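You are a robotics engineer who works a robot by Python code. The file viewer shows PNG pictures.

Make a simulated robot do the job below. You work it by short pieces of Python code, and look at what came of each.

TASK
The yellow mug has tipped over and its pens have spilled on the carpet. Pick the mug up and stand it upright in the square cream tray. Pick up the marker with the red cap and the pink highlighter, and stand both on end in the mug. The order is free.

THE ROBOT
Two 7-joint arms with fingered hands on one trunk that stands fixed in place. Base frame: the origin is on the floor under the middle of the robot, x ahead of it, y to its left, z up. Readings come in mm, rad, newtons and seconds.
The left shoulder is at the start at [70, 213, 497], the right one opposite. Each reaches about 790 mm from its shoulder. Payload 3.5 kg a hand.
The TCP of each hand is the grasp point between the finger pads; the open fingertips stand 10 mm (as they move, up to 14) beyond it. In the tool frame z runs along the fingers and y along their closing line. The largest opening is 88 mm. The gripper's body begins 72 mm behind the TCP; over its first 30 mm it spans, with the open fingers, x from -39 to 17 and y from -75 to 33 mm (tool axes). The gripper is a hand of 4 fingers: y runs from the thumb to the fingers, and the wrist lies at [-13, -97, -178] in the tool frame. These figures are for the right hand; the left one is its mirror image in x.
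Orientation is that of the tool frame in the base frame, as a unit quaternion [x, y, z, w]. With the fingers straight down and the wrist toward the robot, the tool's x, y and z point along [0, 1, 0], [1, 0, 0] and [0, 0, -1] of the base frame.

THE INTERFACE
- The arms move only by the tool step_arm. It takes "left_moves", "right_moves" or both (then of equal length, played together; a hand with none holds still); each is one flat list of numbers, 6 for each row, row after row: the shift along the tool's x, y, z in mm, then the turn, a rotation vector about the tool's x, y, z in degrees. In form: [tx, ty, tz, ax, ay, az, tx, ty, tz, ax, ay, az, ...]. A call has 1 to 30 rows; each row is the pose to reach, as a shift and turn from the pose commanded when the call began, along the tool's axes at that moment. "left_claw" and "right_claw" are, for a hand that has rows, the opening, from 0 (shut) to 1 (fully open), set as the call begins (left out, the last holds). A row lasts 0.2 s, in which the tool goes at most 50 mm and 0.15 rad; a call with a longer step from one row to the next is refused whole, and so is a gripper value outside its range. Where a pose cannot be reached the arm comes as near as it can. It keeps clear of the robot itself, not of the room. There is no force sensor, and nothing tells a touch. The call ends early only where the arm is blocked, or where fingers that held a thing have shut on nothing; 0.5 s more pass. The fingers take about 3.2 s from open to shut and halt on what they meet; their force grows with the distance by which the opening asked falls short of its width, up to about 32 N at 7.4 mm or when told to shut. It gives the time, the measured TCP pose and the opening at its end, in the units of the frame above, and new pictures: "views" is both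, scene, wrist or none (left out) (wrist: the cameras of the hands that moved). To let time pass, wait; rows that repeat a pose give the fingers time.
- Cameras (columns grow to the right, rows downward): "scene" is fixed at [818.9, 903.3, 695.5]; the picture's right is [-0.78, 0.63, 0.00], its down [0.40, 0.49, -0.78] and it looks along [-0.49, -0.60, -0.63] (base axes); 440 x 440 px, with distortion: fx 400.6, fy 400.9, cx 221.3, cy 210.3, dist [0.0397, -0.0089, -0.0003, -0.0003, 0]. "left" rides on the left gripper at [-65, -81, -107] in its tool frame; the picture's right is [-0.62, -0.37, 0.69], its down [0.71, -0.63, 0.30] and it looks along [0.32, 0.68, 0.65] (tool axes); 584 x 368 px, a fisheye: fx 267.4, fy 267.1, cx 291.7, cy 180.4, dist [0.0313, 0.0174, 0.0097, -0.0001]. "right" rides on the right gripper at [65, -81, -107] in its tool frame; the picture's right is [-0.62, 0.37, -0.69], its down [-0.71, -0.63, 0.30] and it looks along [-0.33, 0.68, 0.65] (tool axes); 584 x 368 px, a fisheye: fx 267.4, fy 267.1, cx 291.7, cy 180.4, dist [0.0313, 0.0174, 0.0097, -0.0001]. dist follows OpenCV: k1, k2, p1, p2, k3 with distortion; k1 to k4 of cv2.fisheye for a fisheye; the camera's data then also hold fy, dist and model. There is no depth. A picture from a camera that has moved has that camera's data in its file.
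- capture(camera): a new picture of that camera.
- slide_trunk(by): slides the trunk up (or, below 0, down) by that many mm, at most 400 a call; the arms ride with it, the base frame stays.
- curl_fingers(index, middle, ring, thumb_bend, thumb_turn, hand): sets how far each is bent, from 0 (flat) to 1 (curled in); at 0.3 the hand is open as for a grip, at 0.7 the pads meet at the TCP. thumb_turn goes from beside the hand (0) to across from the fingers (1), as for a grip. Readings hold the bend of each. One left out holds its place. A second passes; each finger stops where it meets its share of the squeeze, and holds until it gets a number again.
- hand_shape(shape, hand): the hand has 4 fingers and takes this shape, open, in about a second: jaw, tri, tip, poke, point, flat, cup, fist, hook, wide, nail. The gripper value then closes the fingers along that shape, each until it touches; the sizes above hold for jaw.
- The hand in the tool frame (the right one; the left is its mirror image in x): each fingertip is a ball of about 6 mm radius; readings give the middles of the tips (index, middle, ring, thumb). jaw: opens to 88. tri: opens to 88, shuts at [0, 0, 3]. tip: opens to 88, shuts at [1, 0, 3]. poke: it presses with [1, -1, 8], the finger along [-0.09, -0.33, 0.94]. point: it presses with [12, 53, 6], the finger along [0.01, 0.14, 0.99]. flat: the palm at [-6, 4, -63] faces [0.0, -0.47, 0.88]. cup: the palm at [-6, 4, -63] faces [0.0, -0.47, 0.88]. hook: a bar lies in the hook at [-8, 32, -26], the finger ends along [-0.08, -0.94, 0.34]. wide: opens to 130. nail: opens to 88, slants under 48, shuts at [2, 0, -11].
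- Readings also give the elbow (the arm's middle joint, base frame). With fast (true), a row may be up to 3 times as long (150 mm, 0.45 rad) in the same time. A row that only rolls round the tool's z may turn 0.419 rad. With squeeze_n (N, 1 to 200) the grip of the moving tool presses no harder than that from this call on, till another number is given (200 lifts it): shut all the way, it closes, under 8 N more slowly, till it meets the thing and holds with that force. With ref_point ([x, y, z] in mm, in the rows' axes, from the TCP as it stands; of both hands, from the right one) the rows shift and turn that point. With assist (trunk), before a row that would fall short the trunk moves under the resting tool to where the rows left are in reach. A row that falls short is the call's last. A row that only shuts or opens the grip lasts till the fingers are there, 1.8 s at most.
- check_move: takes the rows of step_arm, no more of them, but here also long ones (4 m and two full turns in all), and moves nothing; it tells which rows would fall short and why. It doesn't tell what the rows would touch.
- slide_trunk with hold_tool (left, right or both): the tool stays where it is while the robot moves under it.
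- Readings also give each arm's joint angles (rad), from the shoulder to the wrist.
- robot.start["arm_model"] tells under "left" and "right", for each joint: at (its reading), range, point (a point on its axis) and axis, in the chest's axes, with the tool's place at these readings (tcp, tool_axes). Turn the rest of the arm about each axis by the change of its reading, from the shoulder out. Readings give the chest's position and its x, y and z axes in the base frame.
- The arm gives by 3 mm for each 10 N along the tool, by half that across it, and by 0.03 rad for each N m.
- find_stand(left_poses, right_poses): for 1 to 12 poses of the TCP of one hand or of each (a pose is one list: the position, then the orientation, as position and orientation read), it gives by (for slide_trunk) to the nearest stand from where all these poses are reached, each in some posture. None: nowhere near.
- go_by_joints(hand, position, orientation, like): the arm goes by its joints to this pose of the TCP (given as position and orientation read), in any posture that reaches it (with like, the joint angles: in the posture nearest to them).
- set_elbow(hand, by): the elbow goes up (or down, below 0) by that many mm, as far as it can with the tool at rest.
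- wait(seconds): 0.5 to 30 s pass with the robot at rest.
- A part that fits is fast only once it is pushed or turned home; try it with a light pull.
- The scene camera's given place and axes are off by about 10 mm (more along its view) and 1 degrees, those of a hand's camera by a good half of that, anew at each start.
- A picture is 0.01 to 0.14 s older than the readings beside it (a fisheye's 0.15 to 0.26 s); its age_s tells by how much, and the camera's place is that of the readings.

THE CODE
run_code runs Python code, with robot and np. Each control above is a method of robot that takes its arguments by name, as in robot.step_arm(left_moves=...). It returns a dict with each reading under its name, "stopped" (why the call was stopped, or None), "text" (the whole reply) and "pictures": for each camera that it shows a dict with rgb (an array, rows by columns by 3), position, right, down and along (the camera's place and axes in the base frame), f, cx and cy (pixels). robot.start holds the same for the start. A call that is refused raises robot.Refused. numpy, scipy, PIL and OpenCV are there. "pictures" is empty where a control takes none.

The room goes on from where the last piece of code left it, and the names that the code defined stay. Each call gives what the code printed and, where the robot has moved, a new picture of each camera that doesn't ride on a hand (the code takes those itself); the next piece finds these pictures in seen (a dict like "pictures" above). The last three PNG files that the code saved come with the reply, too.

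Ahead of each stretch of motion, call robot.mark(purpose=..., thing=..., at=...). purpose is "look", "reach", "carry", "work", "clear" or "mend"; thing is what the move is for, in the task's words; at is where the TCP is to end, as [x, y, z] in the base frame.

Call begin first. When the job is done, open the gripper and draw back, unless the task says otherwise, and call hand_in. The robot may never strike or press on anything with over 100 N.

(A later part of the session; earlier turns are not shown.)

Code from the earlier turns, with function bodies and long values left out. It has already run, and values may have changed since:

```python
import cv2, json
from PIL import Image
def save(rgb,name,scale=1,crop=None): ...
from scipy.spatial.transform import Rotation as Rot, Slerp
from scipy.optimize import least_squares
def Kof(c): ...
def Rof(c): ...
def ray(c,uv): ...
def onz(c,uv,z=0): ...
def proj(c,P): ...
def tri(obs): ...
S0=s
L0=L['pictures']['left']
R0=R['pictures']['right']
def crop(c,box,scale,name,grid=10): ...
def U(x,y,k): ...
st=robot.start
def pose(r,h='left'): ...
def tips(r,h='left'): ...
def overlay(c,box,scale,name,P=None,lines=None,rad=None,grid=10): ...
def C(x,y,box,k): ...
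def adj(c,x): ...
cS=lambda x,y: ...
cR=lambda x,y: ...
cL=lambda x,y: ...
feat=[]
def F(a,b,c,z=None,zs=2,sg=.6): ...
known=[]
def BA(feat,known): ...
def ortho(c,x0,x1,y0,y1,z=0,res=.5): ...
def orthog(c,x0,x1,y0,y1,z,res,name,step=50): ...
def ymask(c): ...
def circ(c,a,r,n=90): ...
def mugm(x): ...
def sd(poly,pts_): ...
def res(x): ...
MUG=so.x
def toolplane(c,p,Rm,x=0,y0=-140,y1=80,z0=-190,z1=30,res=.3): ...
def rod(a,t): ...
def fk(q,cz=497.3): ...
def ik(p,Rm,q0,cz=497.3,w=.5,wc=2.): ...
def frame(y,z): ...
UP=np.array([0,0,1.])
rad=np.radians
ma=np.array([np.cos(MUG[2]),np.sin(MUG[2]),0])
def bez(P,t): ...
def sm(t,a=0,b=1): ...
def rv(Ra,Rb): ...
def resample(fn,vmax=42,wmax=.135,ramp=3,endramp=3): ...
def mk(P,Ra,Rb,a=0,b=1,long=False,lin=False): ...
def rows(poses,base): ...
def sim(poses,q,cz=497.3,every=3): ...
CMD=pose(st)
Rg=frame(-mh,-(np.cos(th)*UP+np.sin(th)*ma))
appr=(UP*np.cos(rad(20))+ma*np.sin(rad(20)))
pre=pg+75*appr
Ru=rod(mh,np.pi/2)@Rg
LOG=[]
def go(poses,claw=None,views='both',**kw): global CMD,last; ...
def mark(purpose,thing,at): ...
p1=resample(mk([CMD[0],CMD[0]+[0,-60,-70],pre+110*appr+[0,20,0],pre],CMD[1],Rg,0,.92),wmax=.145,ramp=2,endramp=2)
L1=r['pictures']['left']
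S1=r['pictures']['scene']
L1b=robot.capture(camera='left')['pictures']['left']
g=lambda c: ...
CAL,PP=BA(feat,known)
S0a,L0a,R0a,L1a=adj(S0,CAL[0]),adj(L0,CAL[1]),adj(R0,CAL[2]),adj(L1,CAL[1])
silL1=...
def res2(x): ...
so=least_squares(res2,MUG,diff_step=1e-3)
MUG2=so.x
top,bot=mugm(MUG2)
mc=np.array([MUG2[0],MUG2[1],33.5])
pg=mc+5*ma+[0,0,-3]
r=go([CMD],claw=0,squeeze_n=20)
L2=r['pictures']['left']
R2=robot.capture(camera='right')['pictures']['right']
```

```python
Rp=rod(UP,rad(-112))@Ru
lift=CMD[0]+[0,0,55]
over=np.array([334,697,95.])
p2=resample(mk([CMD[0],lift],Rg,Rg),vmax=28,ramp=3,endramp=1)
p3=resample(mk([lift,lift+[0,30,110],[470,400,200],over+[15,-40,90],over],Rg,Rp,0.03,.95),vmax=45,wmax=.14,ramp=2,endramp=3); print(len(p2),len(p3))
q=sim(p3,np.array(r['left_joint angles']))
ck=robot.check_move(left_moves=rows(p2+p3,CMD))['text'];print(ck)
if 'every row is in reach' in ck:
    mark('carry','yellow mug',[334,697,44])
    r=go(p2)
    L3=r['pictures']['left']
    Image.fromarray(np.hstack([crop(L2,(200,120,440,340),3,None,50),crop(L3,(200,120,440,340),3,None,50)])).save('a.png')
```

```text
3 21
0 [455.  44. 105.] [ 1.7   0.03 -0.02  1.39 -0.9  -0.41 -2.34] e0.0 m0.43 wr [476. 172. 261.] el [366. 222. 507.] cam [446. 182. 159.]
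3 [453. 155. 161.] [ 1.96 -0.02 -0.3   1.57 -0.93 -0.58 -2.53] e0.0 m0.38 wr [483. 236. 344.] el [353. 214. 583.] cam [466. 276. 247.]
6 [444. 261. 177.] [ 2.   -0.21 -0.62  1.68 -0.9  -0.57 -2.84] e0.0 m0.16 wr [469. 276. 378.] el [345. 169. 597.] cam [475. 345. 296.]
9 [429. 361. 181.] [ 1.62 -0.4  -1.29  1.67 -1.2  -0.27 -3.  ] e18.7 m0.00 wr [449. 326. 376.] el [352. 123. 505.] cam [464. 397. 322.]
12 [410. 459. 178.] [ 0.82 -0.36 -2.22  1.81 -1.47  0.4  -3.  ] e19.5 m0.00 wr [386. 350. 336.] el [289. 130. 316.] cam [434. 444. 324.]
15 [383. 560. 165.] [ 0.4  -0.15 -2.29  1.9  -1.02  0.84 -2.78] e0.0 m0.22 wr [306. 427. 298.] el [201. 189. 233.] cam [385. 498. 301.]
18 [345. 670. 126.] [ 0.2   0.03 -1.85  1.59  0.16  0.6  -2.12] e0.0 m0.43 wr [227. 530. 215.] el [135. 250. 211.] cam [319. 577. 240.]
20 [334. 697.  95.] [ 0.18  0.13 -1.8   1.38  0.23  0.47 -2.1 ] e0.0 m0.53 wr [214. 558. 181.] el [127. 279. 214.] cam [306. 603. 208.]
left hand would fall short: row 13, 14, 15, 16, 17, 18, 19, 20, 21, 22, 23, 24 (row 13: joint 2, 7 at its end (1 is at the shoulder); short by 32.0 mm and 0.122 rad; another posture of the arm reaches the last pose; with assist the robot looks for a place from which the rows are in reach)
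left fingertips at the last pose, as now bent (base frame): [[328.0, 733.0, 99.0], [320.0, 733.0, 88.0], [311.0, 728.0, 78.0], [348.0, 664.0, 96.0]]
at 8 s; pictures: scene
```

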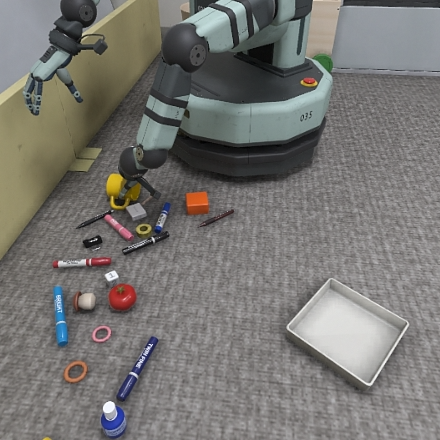

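```python
qa,_,_=ik(lift,Rg,np.array(r['left_joint angles']),w=3)
for yaw in (-125,-112):
    Rp=rod(UP,rad(yaw))@Ru
    for q0 in ([1.3,1.06,.2,1.2,-.25,.9,1.13],[1.8,1.0,-.4,1.2,-.7,.7,.5]):
        print(yaw,ik(over,Rp,np.array(q0),w=3))
Rp=rod(UP,rad(-120))@Ru
qb,_,_=ik(over,Rp,np.array([1.7,1.0,-.3,1.2,-.7,.7,.6]),w=3)
def mkj(P,Ra,Rb,qa,qb,a=0,b=1,cz=497.3,lin=False):
    ea=rv(fk(qa,cz)[1],Ra); eb=rv(fk(qb,cz)[1],Rb)
    def f(t):
        u=np.clip((t-a)/(b-a),0,1) if lin else sm(t,a,b)
        return bez(P,t)[0],Rot.from_rotvec(ea*(1-u)+eb*u).as_matrix()@Rot.from_matrix(fk(qa+(qb-qa)*u,cz)[1]).as_matrix()
    return f
print([fk(qa+(qb-qa)*u)[0].round() for u in np.linspace(0,1,6)])
PB=[lift,lift+[0,30,100],[540,400,190],over+[20,-30,90],over]
p3=resample(mkj(PB,Rg,Rp,qa,qb,0,.97),vmax=45,wmax=.145,ramp=2,endramp=3); print(len(p3))
q=sim(p3,qa)
p3b=resample(mk(PB,Rg,Rp,0,.97,long=True),vmax=45,wmax=.145,ramp=2,endramp=3); print(len(p3b))
q=sim(p3b,qa)
for pp in (p3,p3b):
    pp=(p2[-1:]+pp)
    if len(pp)>30: pp=pp[:1]+pp[2:-3]+pp[-1:]
    print(robot.check_move(left_moves=rows(pp[:30],CMD))['text'])
```

```text
-125 (array([ 1.371,  1.086, -0.211,  1.237, -0.621,  0.887,  0.954]), np.float64(0.05333244828343187), np.float64(0.8448867643013508))
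-125 (array([ 1.365,  1.155, -0.113,  1.232, -0.65 ,  0.837,  0.829]), np.float64(0.07143153852200532), np.float64(0.8157239278944337))
-112 (array([ 1.533,  1.162, -0.034,  1.381, -0.242,  0.937,  1.011]), np.float64(0.050871236997907375), np.float64(1.0699003529801057))
-112 (array([ 1.514,  1.229,  0.055,  1.378, -0.289,  0.919,  0.88 ]), np.float64(0.08691926205155388), np.float64(1.0878297291307615))
[array([455.,  34.,  85.]), array([502., 145.,  59.]), array([517., 271.,  41.]), array([502., 410.,  36.]), array([445., 559.,  52.]), array([334., 697.,  95.])]
33
0 [456.  45. 105.] [ 1.7   0.03 -0.01  1.4  -0.9  -0.4  -2.32] e0.0 m0.44 wr [474. 173. 261.] el [366. 224. 508.] cam [443. 183. 160.]
3 [465. 113. 143.] [ 1.88  0.19 -0.06  1.63 -0.85 -0.3  -2.1 ] e0.0 m0.59 wr [456. 237. 303.] el [354. 271. 557.] cam [409. 234. 208.]
6 [469. 173. 158.] [ 1.97  0.34 -0.11  1.74 -0.79 -0.21 -1.86] e0.0 m0.67 wr [436. 290. 320.] el [336. 315. 579.] cam [380. 266. 233.]
9 [469. 231. 167.] [ 2.05  0.49 -0.17  1.81 -0.73 -0.12 -1.62] e0.0 m0.71 wr [413. 338. 330.] el [312. 355. 592.] cam [360. 288. 252.]
12 [466. 289. 172.] [ 2.13  0.63 -0.24  1.85 -0.67 -0.02 -1.36] e0.0 m0.66 wr [387. 381. 335.] el [283. 392. 598.] cam [352. 307. 267.]
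15 [459. 347. 175.] [ 2.21  0.77 -0.32  1.87 -0.61  0.08 -1.1 ] e0.0 m0.64 wr [358. 419. 335.] el [251. 424. 599.] cam [352. 330. 277.]
18 [449. 406. 175.] [ 2.3   0.89 -0.42  1.88 -0.57  0.2  -0.84] e0.0 m0.63 wr [327. 452. 330.] el [218. 450. 596.] cam [357. 362. 284.]
21 [435. 466. 173.] [ 2.38  1.   -0.52  1.87 -0.55  0.34 -0.56] e0.0 m0.59 wr [295. 479. 319.] el [189. 469. 586.] cam [361. 403. 286.]
24 [416. 528. 167.] [ 2.42  1.11 -0.6   1.83 -0.55  0.49 -0.27] e0.0 m0.55 wr [266. 502. 301.] el [166. 484. 570.] cam [359. 454. 283.]
27 [390. 594. 156.] [ 2.41  1.25 -0.62  1.74 -0.55  0.65  0.01] e0.0 m0.56 wr [239. 523. 272.] el [139. 498. 540.] cam [345. 513. 273.]
30 [350. 672. 126.] [ 2.42  1.59 -0.49  1.5  -0.53  0.68  0.11] e0.0 m0.55 wr [210. 556. 216.] el [ 77. 508. 467.] cam [310. 584. 240.]
32 [334. 697.  95.] [ 2.55  1.82 -0.46  1.3  -0.52  0.54 -0.03] e0.0 m0.42 wr [196. 576. 181.] el [ 44. 496. 413.] cam [294. 608. 208.]
30
0 [456.  45. 104.] [ 1.69  0.05 -0.01  1.38 -0.92 -0.41 -2.34] e0.0 m0.45 wr [475. 177. 257.] el [366. 228. 502.] cam [445. 184. 156.]
3 [466. 124. 146.] [ 1.62  0.45  0.09  1.38 -1.12 -0.54 -2.26] e0.0 m0.34 wr [457. 296. 253.] el [337. 340. 483.] cam [419. 265. 159.]
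6 [469. 195. 162.] [ 1.33  0.83  0.51  1.26 -1.19 -0.72 -2.08] e0.0 m0.27 wr [419. 383. 217.] el [268. 421. 424.] cam [385. 316. 142.]
9 [467. 263. 170.] [ 0.78  1.    1.25  1.12 -1.25 -0.86 -1.82] e0.1 m0.22 wr [370. 440. 179.] el [191. 447. 361.] cam [351. 348. 130.]
12 [461. 329. 174.] [ 0.27  0.97  1.94  1.06 -1.25 -0.88 -1.58] e0.0 m0.22 wr [318. 471. 148.] el [130. 442. 319.] cam [324. 366. 131.]
15 [451. 395. 175.] [ 0.01  0.94  2.24  1.09 -1.26 -0.68 -1.37] e0.0 m0.20 wr [272. 482. 133.] el [ 90. 439. 306.] cam [306. 381. 144.]
18 [436. 461. 173.] [-0.13  1.    2.29  1.2  -1.3  -0.31 -1.19] e0.0 m0.17 wr [238. 483. 136.] el [ 66. 449. 318.] cam [299. 402. 169.]
21 [416. 527. 167.] [-0.21  1.12  2.26  1.35 -1.3   0.12 -0.99] e0.0 m0.17 wr [218. 486. 156.] el [ 56. 470. 349.] cam [301. 437. 200.]
24 [390. 595. 156.] [-0.21  1.32  2.13  1.47 -1.17  0.55 -0.63] e0.0 m0.30 wr [211. 504. 186.] el [ 65. 493. 401.] cam [308. 493. 228.]
27 [350. 672. 126.] [-0.12  1.52  2.03  1.46 -0.63  0.71  0.07] e0.0 m0.54 wr [206. 553. 205.] el [ 77. 506. 454.] cam [305. 580. 234.]
29 [334. 697.  95.] [-0.07  1.44  1.96  1.29 -0.56  0.62  0.18] e0.0 m0.61 wr [196. 576. 181.] el [ 76. 502. 431.] cam [294. 608. 208.]
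left hand would fall short: row 24, 25, 26, 27, 28, 29, 30 (row 24: joint 5, 7 at its end (1 is at the shoulder); short by 8.0 mm and 2.217 rad; another posture of the arm reaches the last pose; with assist the robot looks for a place from which the rows are in reach)
left fingertips at the last pose, as now bent (base frame): [[372.0, 678.0, 147.0], [363.0, 681.0, 136.0], [352.0, 679.0, 127.0], [370.0, 607.0, 141.0]]
left hand would fall short: row 24 (row 24: joint 3 at its end (1 is at the shoulder); short by 24.0 mm and 5.55 rad; another posture of the arm reaches the last pose; with assist the robot looks for a place from which the rows are in reach)
left fingertips at the last pose, as now bent (base frame): [[333.0, 734.0, 99.0], [325.0, 734.0, 88.0], [316.0, 731.0, 78.0], [343.0, 662.0, 96.0]]
at 8 s; pictures: scene
```

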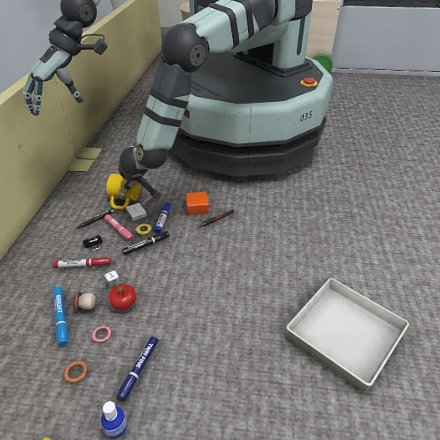

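```python
def rows(poses,base):
    p0,Rb=base; out=[]; prev=np.zeros(3)
    for p,Rm in poses:
        v=Rot.from_matrix(Rb.T@Rm).as_rotvec(); n=np.linalg.norm(v)
        if n>1e-6:
            v2=v/n*(n-2*np.pi)
            if np.linalg.norm(v2-prev)<np.linalg.norm(v-prev): v=v2
        prev=v; out+=list(Rb.T@(p-p0))+list(np.degrees(v))
    return [float(round(v,3)) for v in out]
allp=p2+p3
ck=robot.check_move(left_moves=rows(allp[::2]+allp[-1:]+[(np.array([334,697,42.]),Rp)],CMD))['text'];print(ck)
if 'every row is in reach' in ck:
    mark('carry','yellow mug',[334,697,44])
    r=go(allp[:6])
    L3=r['pictures']['left']
    Image.fromarray(np.hstack([crop(L2,(200,120,440,340),3,None,50),crop(L3,(200,120,440,340),3,None,50)])).save('a.png')
    save(L3['rgb'],'b.png',2)
    print(robot.check_move(left_moves=rows(allp[6:],CMD))['text'])
```

```text
every row is in reach
left fingertips at the last pose, as now bent (base frame): [[333.0, 734.0, 46.0], [326.0, 734.0, 35.0], [316.0, 731.0, 25.0], [343.0, 662.0, 43.0]]
t 9.7 stopped None pos [462.9  92.4 136.5] err [0.195 0.722 1.495] roterr [-0.196  0.065  0.228] w 57.3
 q [1.854, 0.134, -0.063, 1.592, -0.881, -0.321, -2.176] elbow [357.9, 251.9, 552.1] chest [1.9, 0.8, 496.2] tips [[-4.8, 35.8, 2.7], [10.0, 37.9, 3.0], [23.1, 35.2, 0.0], [-0.1, -35.4, 3.0]] bend [0.43, 0.41, 0.44, 0.49, 0.99]
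every row is in reach
left fingertips at the last pose, as now bent (base frame): [[333.0, 734.0, 99.0], [325.0, 734.0, 87.0], [316.0, 730.0, 77.0], [342.0, 662.0, 96.0]]
at 10 s; pictures: scene, a.png, b.png
```

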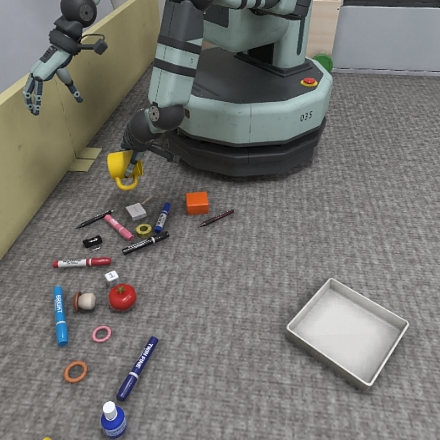

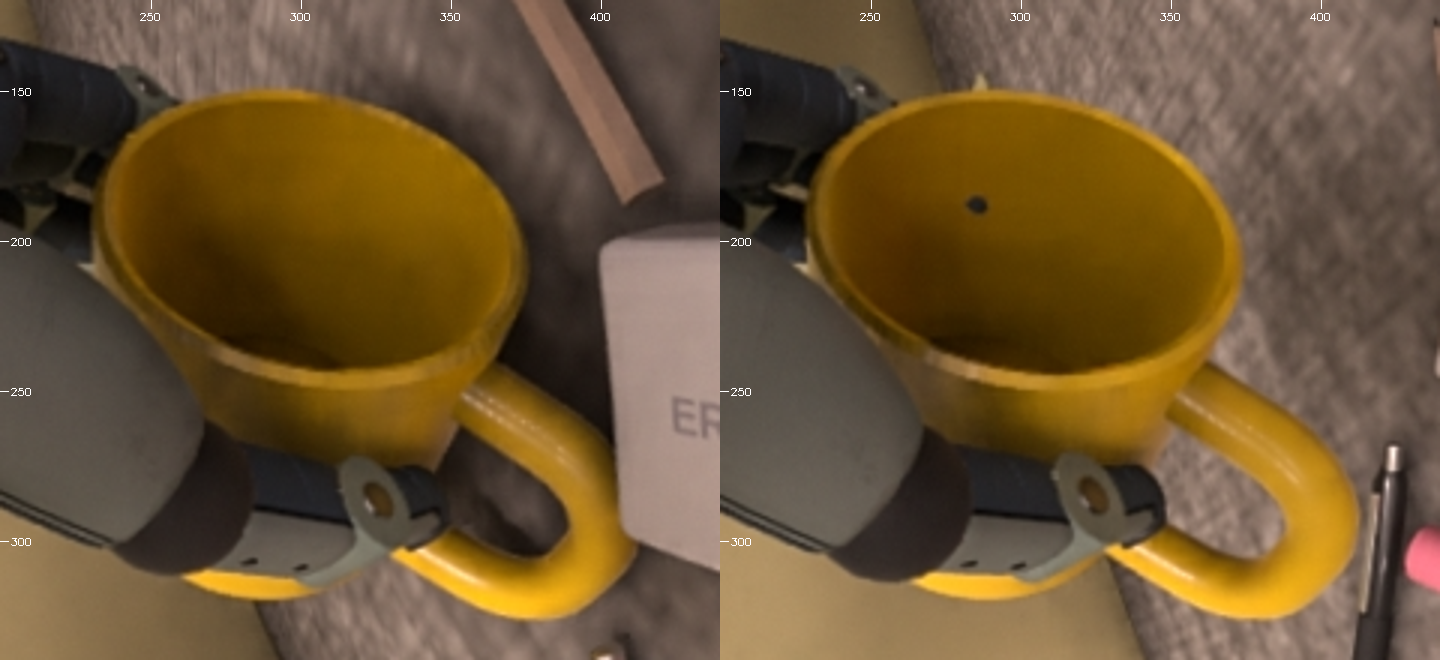

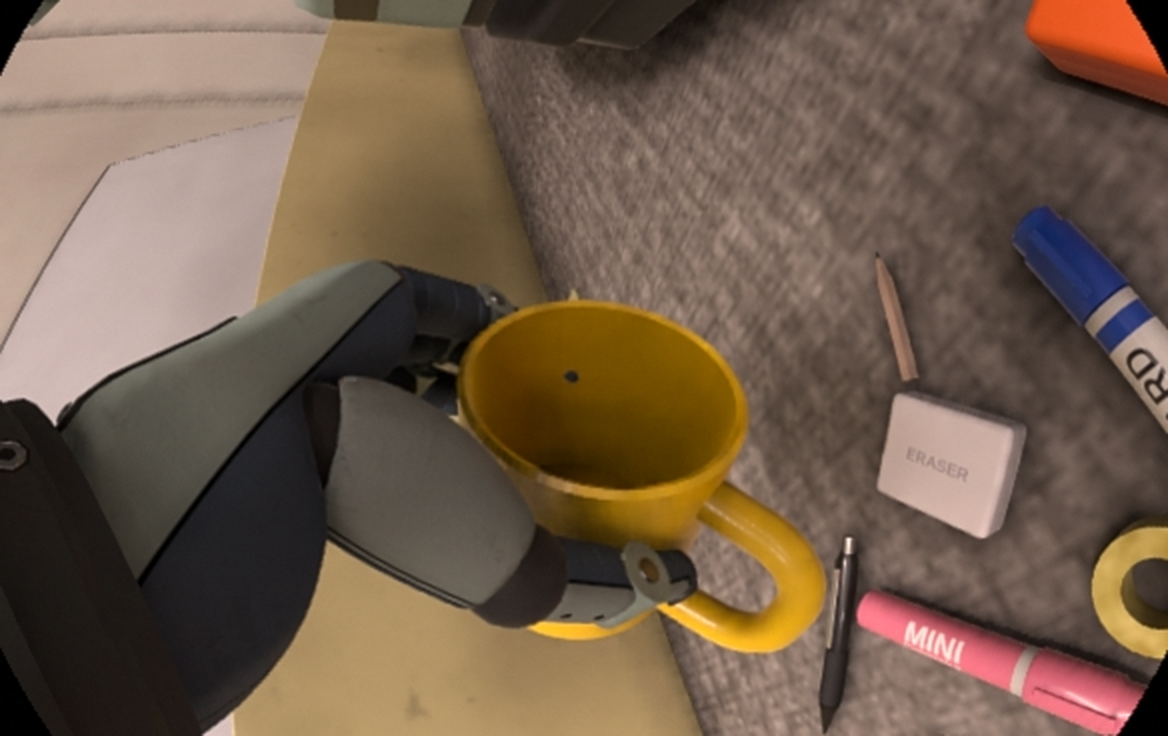

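```python
mark('carry','yellow mug',[334,697,44])
r=go(allp[6:])
L4=r['pictures']['left'];S4=r['pictures']['scene']
save(L4['rgb'],'a.png',2); crop(S4,(275,230,435,400),6,'b.png');
```

```text
t 13.2 stopped stopped in row 16 (left hand): the held thing left the tool; the commanded pose is now the measured one pos [451.1 393.2 176.4] err [ 117.1 -303.8   81.4] roterr [ 38.28   32.258 -91.564] w 26.6
 q [2.309, 0.871, -0.408, 1.894, -0.578, 0.166, -0.911] elbow [221.6, 441.3, 599.7] chest [1.5, 1.2, 496.9] tips [[-4.9, 18.5, 4.2], [7.9, 25.0, 2.8], [24.1, 27.4, 0.2], [-0.2, -14.7, 2.0]] bend [0.59, 0.53, 0.5, 0.61, 1.0]
clock: 13.2
left_position: [451.1, 393.2, 176.4]
left_orientation: [0.71, 0.692, -0.034, 0.126]
left_width: 26.6
left_shape: jaw
left_bend: [0.59, 0.53, 0.5, 0.61, 1.0]
left_fingertips: [[-4.9, 18.5, 4.2], [7.9, 25.0, 2.8], [24.1, 27.4, 0.2], [-0.2, -14.7, 2.0]]
left_joint angles: [2.309, 0.871, -0.408, 1.894, -0.578, 0.166, -0.911]
left_elbow: [221.6, 441.3, 599.7]
right_position: [570.2, 17.1, 299.9]
right_orientation: [0.707, 0.707, -0.002, 0.0]
right_width: 87.8
right_shape: jaw
right_bend: [0.3, 0.3, 0.3, 0.3, 0.97]
right_fingertips: [[5.0, 49.1, 2.4], [-8.4, 49.8, 2.7], [-23.2, 49.8, 0.7], [-0.3, -49.6, 0.4]]
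right_joint angles: [2.171, -0.115, 0.813, 1.491, 0.817, -0.009, 0.058]
right_elbow: [319.3, -157.1, 644.9]
left joints allow a turn about the tool's z of: [2.967, -4.538]
trunk travel left (down, up): [-60.0, 780.0]
chest position: [1.5, 1.2, 496.9]
chest axes: [[1.0, 0.0, -0.003], [0.0, 1.0, -0.002], [0.003, 0.002, 1.0]]
stopped in row 16 (left hand): the held thing left the tool; the commanded pose is now the measured one
at 14 s; pictures: scene, a.png, b.png
```

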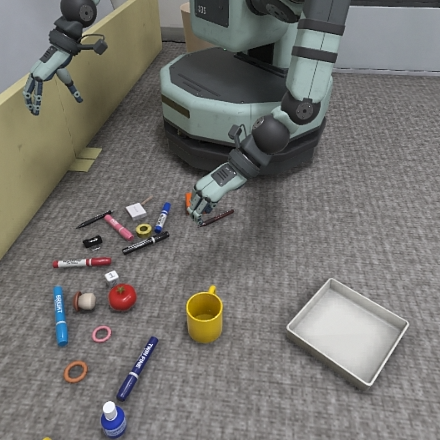

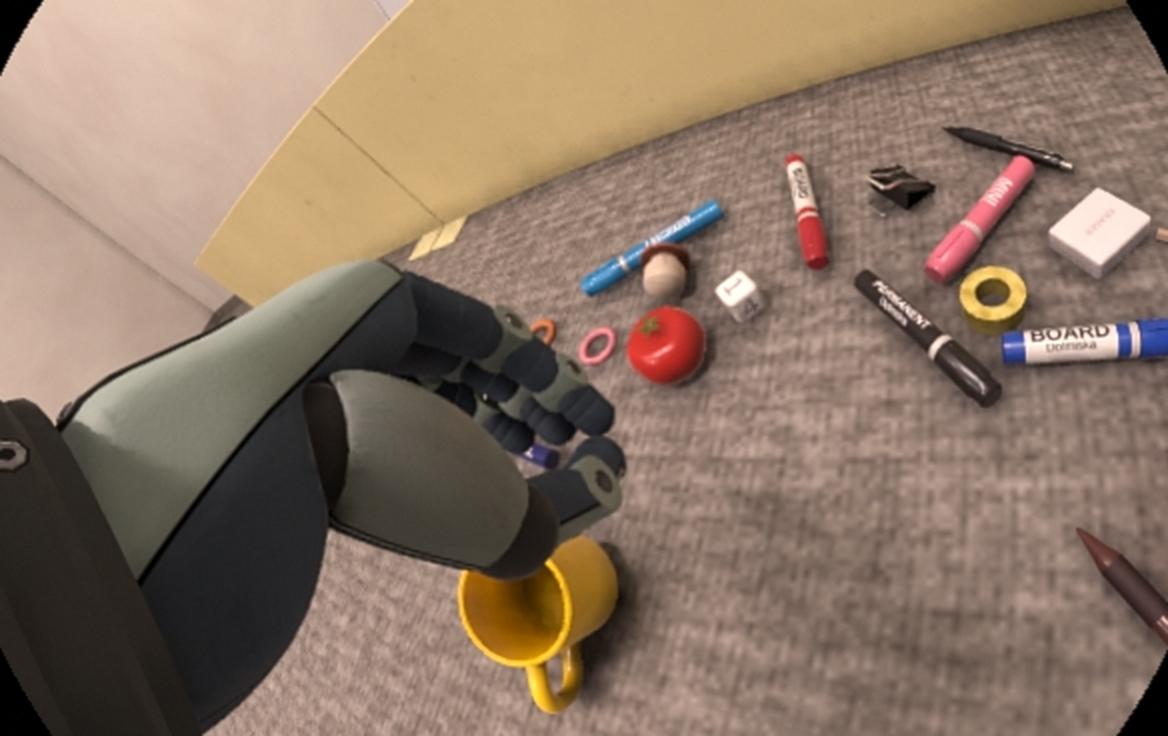

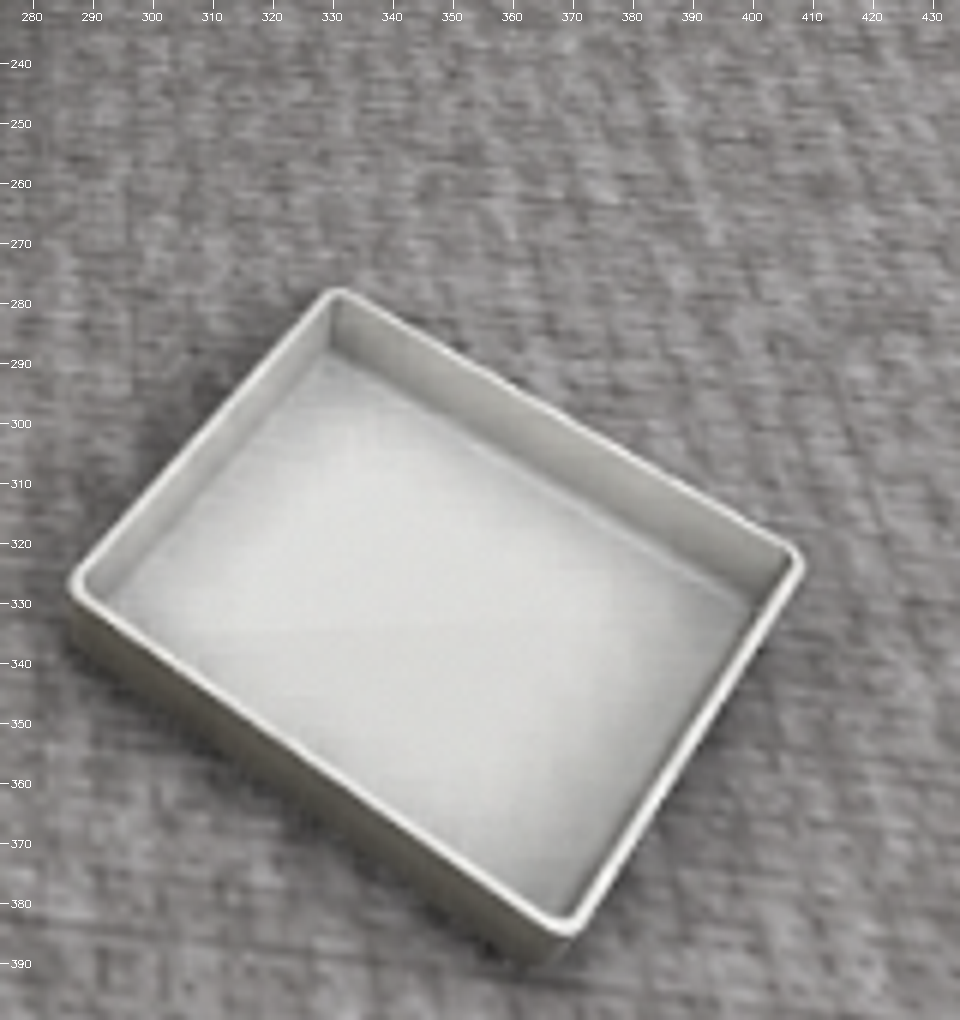

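```python
CMD=pose(r)
S5=robot.capture(camera='scene')['pictures']['scene'];L5=robot.capture(camera='left')['pictures']['left'];R5=robot.capture(camera='right')['pictures']['right']
d=np.abs(np.asarray(S5['rgb']).astype(int)-np.asarray(S0['rgb']).astype(int)).max(2)
save(np.hstack([np.dstack([np.clip(d*3,0,255)]*3),S5['rgb']]),'a.png',2)
Image.fromarray(np.hstack([crop(S5,(170,275,245,350),10,None),crop(L5,(205,243,330,368),6,None)])).save('b.png')
save(R5['rgb'],'c.png',2)
print(onz(adj(S5,CAL[0]),(204,305),71))
```

```text
[541.968 514.372  71.   ]
at 14 s; pictures: a.png, b.png, c.png
```

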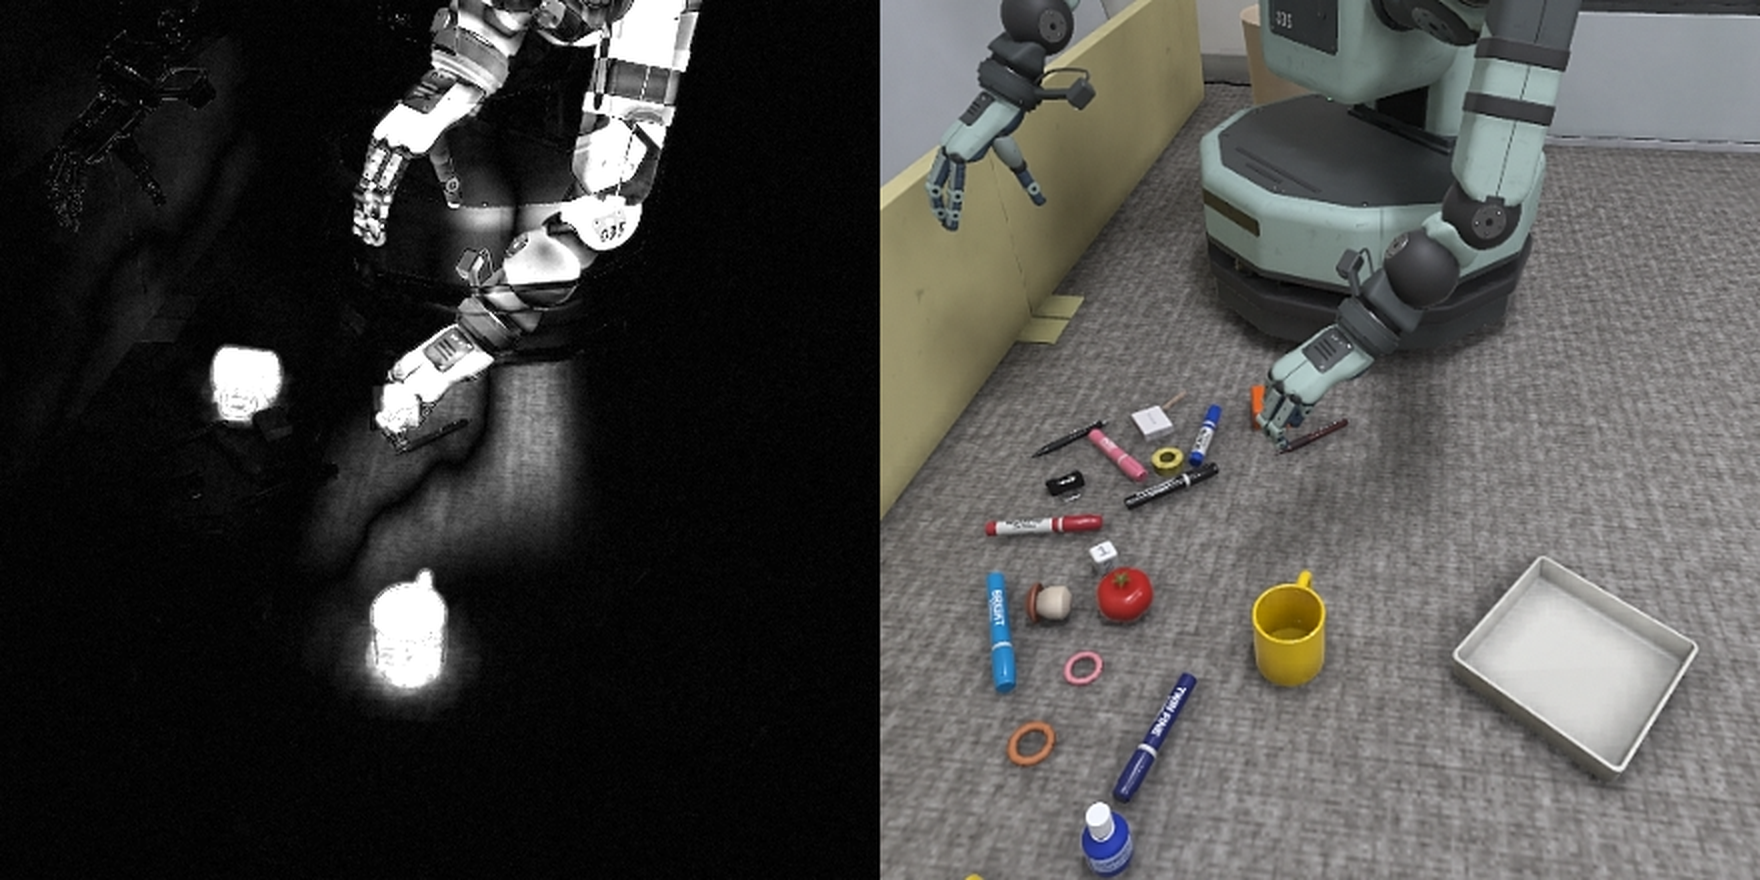

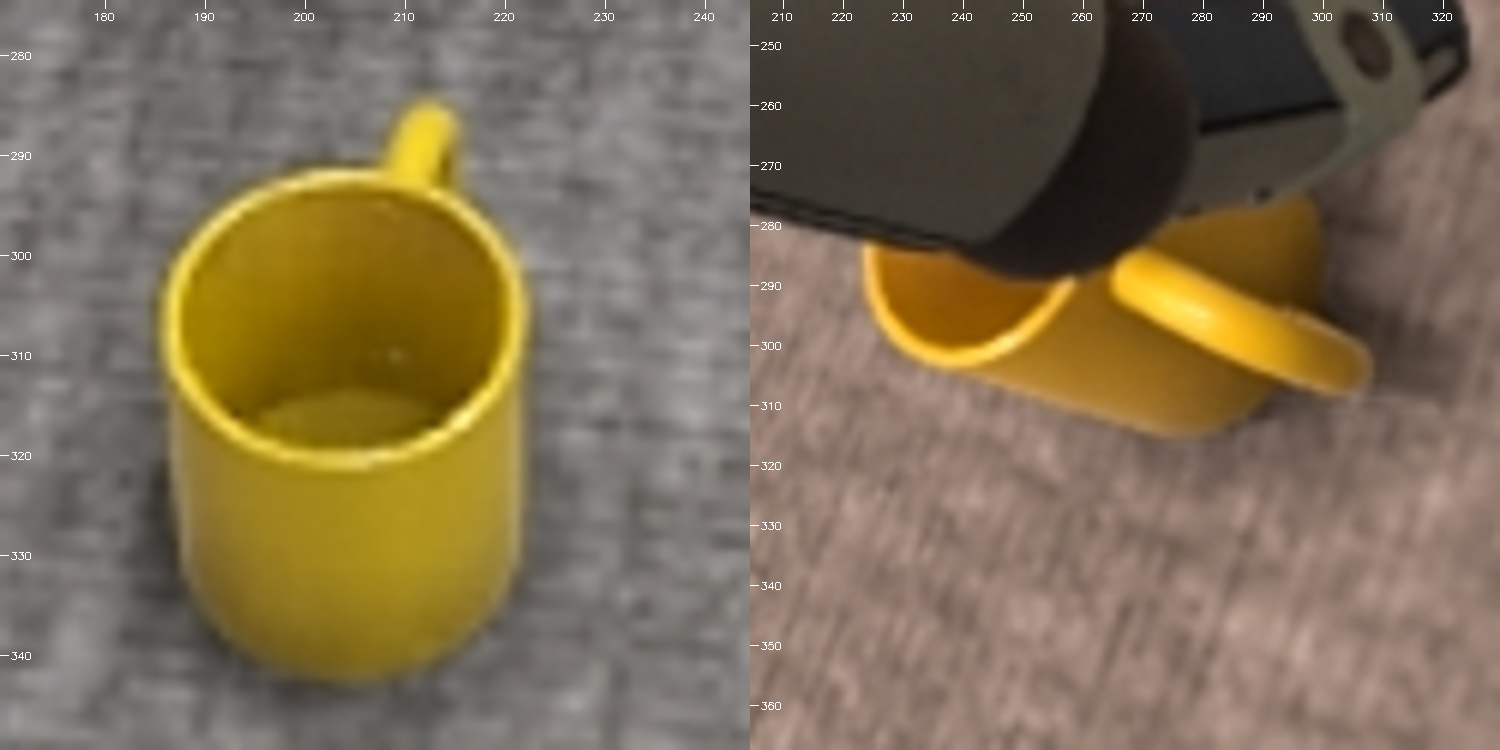

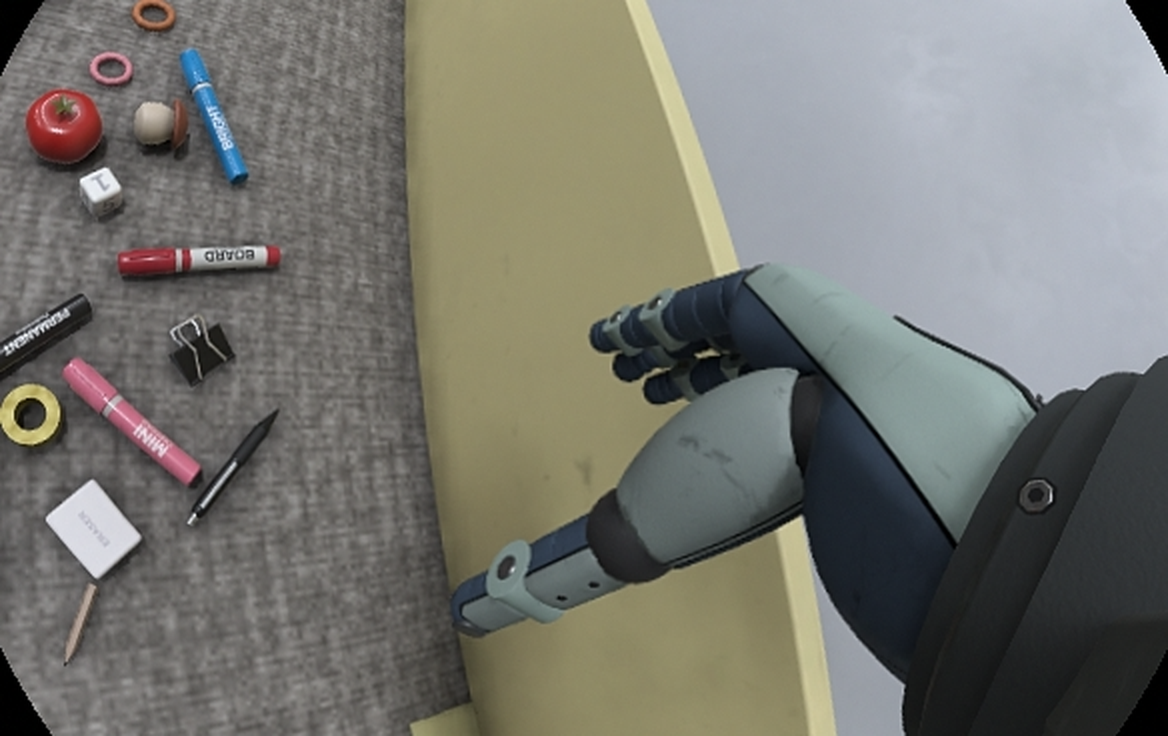

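```python
S5a,L5a=adj(S5,CAL[0]),adj(L5,CAL[1])
cS5=lambda x,y:C(x,y,(170,275),10); cL5=lambda x,y:C(x-750,y,(205,243),6)
sS=[cS5(*p) for p in [(162,315),(200,225),(270,180),(345,168),(490,222),(528,310),(524,450),(521,550),(480,635),(350,684),(240,650),(182,560),(170,440)]]
rS=[cS5(*p) for p in [(345,471),(240,443),(460,437)]]
sL=[cL5(*p) for p in [(862,260),(878,320),(930,366),(1050,402),(1170,436),(1240,425),(1323,290),(1318,220)]]
rL=[cL5(*p) for p in [(960,369),(1020,345),(1075,283)]]
def upm(x): return circ(np.array([x[0],x[1],x[4]+x[3]]),UP,x[2]),circ(np.array([x[0],x[1],x[4]]),UP,x[2])
for nm,use in (('S',[(S5a,sS,rS)]),('L',[(L5a,sL,rL)]),('both',[(S5a,sS,rS),(L5a,sL,rL)])):
    def rr(x):
        t,b=upm(np.r_[x,0]);o=[]
        for c,s_,r_ in use: o+=sd(proj(c,np.r_[t,b]),s_)+sd(proj(c,t),r_)
        return o
    so=least_squares(rr,[542,514,33,71],diff_step=1e-3); print(nm,so.x,np.std(so.fun))
M2=so.x
hp=onz(S5a,cS5(428,125),52); print('handle',hp,np.degrees(np.arctan2(hp[1]-M2[1],hp[0]-M2[0])))
def ontool(c,rr_,uv,x):
    p,Rm=pose(rr_); o,d=ray(adj(c,CAL[1]),uv); o=Rm.T@(o-p); d=Rm.T@d; return o+d*(x-o[0])/d[0]
for x in (-8,-10,-12):
    print(x,'thumb IP open',ontool(L0,st,(329.3,293.7),x),'touch',ontool(L2,LOG[2],C(377,498,(200,120),3),x),'load',ontool(L3,LOG[3],C(1078-720,496,(200,120),3),x))
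Image.fromarray(np.hstack([toolplane(adj(L3,CAL[1]),*pose(LOG[3]),-3,-80,80,-100,30,.2),toolplane(L5a,*pose(LOG[4]),-3,-80,80,-100,30,.2)])).save('a.png')
save(L5['rgb'],'b.png',2)
Image.fromarray(toolplane(S5a,*pose(LOG[4]),25,-80,80,-100,30,.2)).save('c.png')
```

```text
S [541.944 514.618  34.806  68.755] 0.19537667754695473
L [544.434 517.463  34.041  69.499] 0.21560195774933877
both [543.322 516.392  33.92   71.128] 0.44148289887102904
handle [493.24  477.251  52.   ] -141.99064473769084
-8 thumb IP open [ -8.    -45.12  -15.496] touch [ -8.    -42.732 -17.037] load [ -8.    -39.864 -18.503]
-10 thumb IP open [-10.    -46.371 -18.718] touch [-10.    -44.115 -20.258] load [-10.    -41.271 -21.602]
-12 thumb IP open [-12.    -47.622 -21.941] touch [-12.    -45.498 -23.48 ] load [-12.    -42.677 -24.701]
at 14 s; pictures: a.png, b.png, c.png
```

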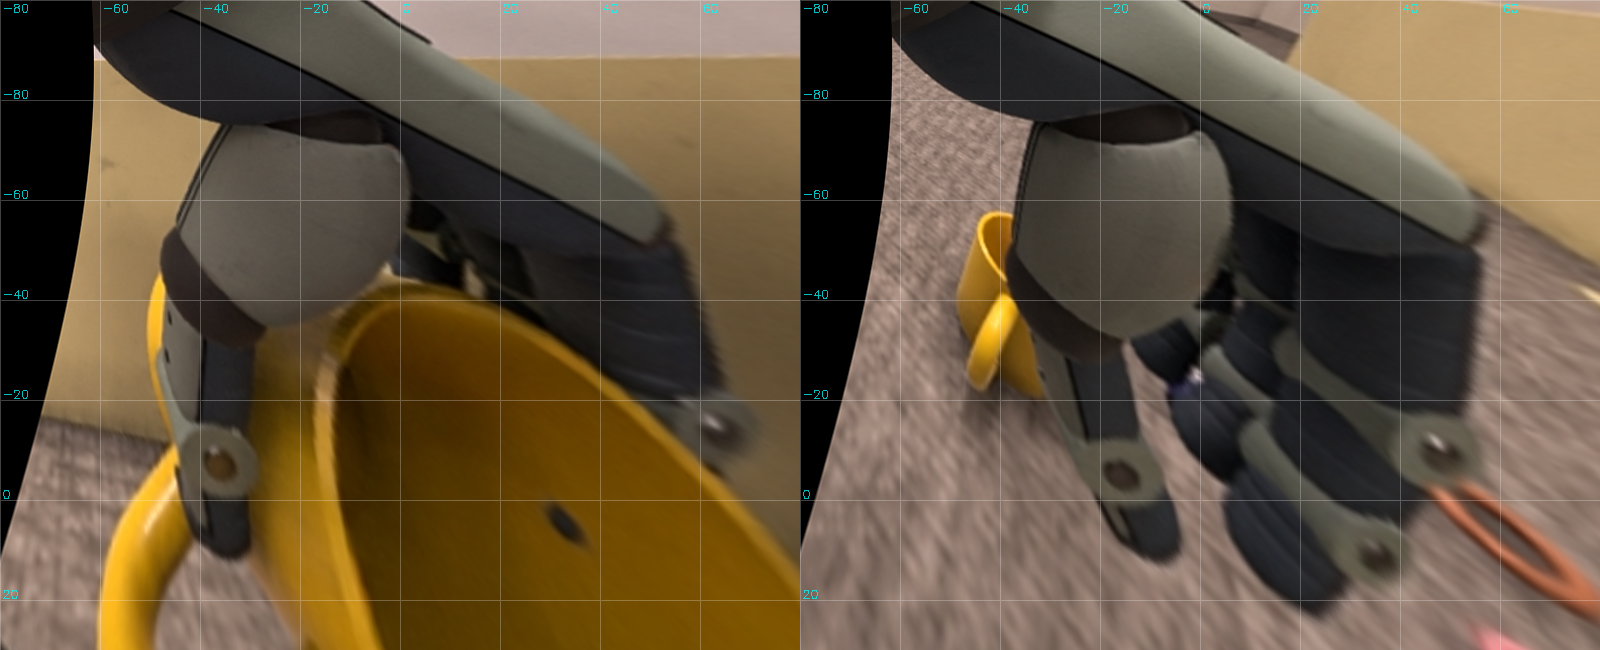

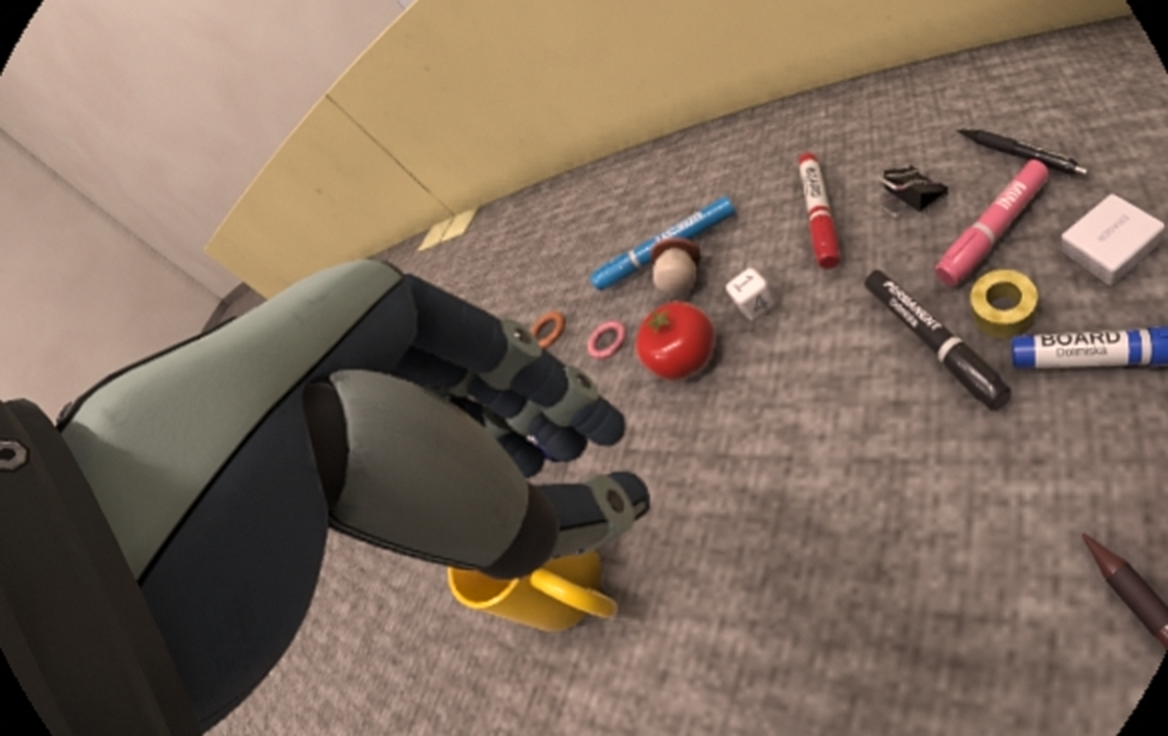

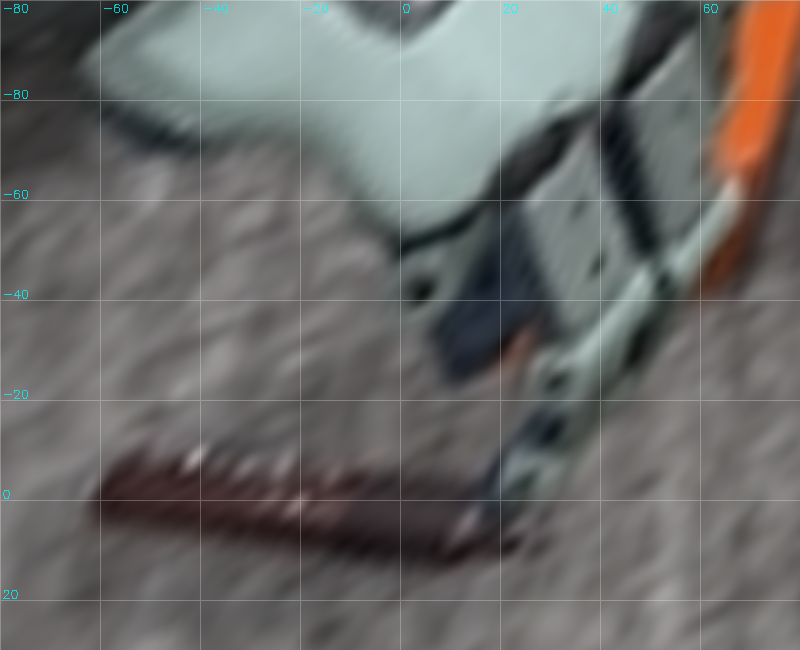

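```python
def dirv(deg): return np.array([np.cos(rad(deg)),np.sin(rad(deg)),0])
Rt=frame(dirv(75),-UP); pm=np.array([M2[0],M2[1],51])-4*Rt[:,0]-.5*Rt[:,1]
pre=pm+[0,0,48]
p4=resample(mk([CMD[0],(CMD[0]+pre)/2+[10,15,30],pre+[0,0,40],pre],CMD[1],Rt,0,.95),vmax=35,wmax=.145,ramp=2,endramp=2); print(len(p4))
ck=robot.check_move(left_moves=rows(p4+[(pm,Rt),(pm+[0,0,45],Rt),(np.array([334,697,96.]),Rt),(np.array([334,697,52.]),Rt)],CMD))['text'];print(ck)
if 'every row is in reach' in ck:
    mark('mend','yellow mug',pm)
    r=go(p4,claw=1)
    L6=r['pictures']['left'];S6=r['pictures']['scene']
    t,b=upm(np.r_[M2,0])
    overlay(adj(L6,CAL[1]),(184,100,484,368),4,'a.png',tips(r),[t,b],rad=6,grid=20)
    overlay(adj(S6,CAL[0]),(150,230,270,350),8,'b.png',tips(r),[t,b],rad=6)
```

```text
12
every row is in reach
left fingertips at the last pose, as now bent (base frame): [[340.0, 701.0, 48.0], [328.0, 711.0, 48.0], [316.0, 718.0, 52.0], [331.0, 685.0, 49.0]]
t 16.9 stopped None pos [546.8 516.   99.2] err [-0.256  1.126  0.2  ] roterr [-0.129 -0.099  0.053] w 81.0
 q [1.653, 0.475, 0.194, 1.005, 0.672, -0.08, 0.545] elbow [337.2, 341.9, 490.2] chest [1.9, 1.0, 496.9] tips [[-4.6, 48.4, 3.1], [9.4, 50.2, 2.7], [23.5, 49.7, 0.9], [0.1, -49.8, 1.5]] bend [0.31, 0.3, 0.3, 0.36, 0.97]
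at 17 s; pictures: scene, a.png, b.png
```

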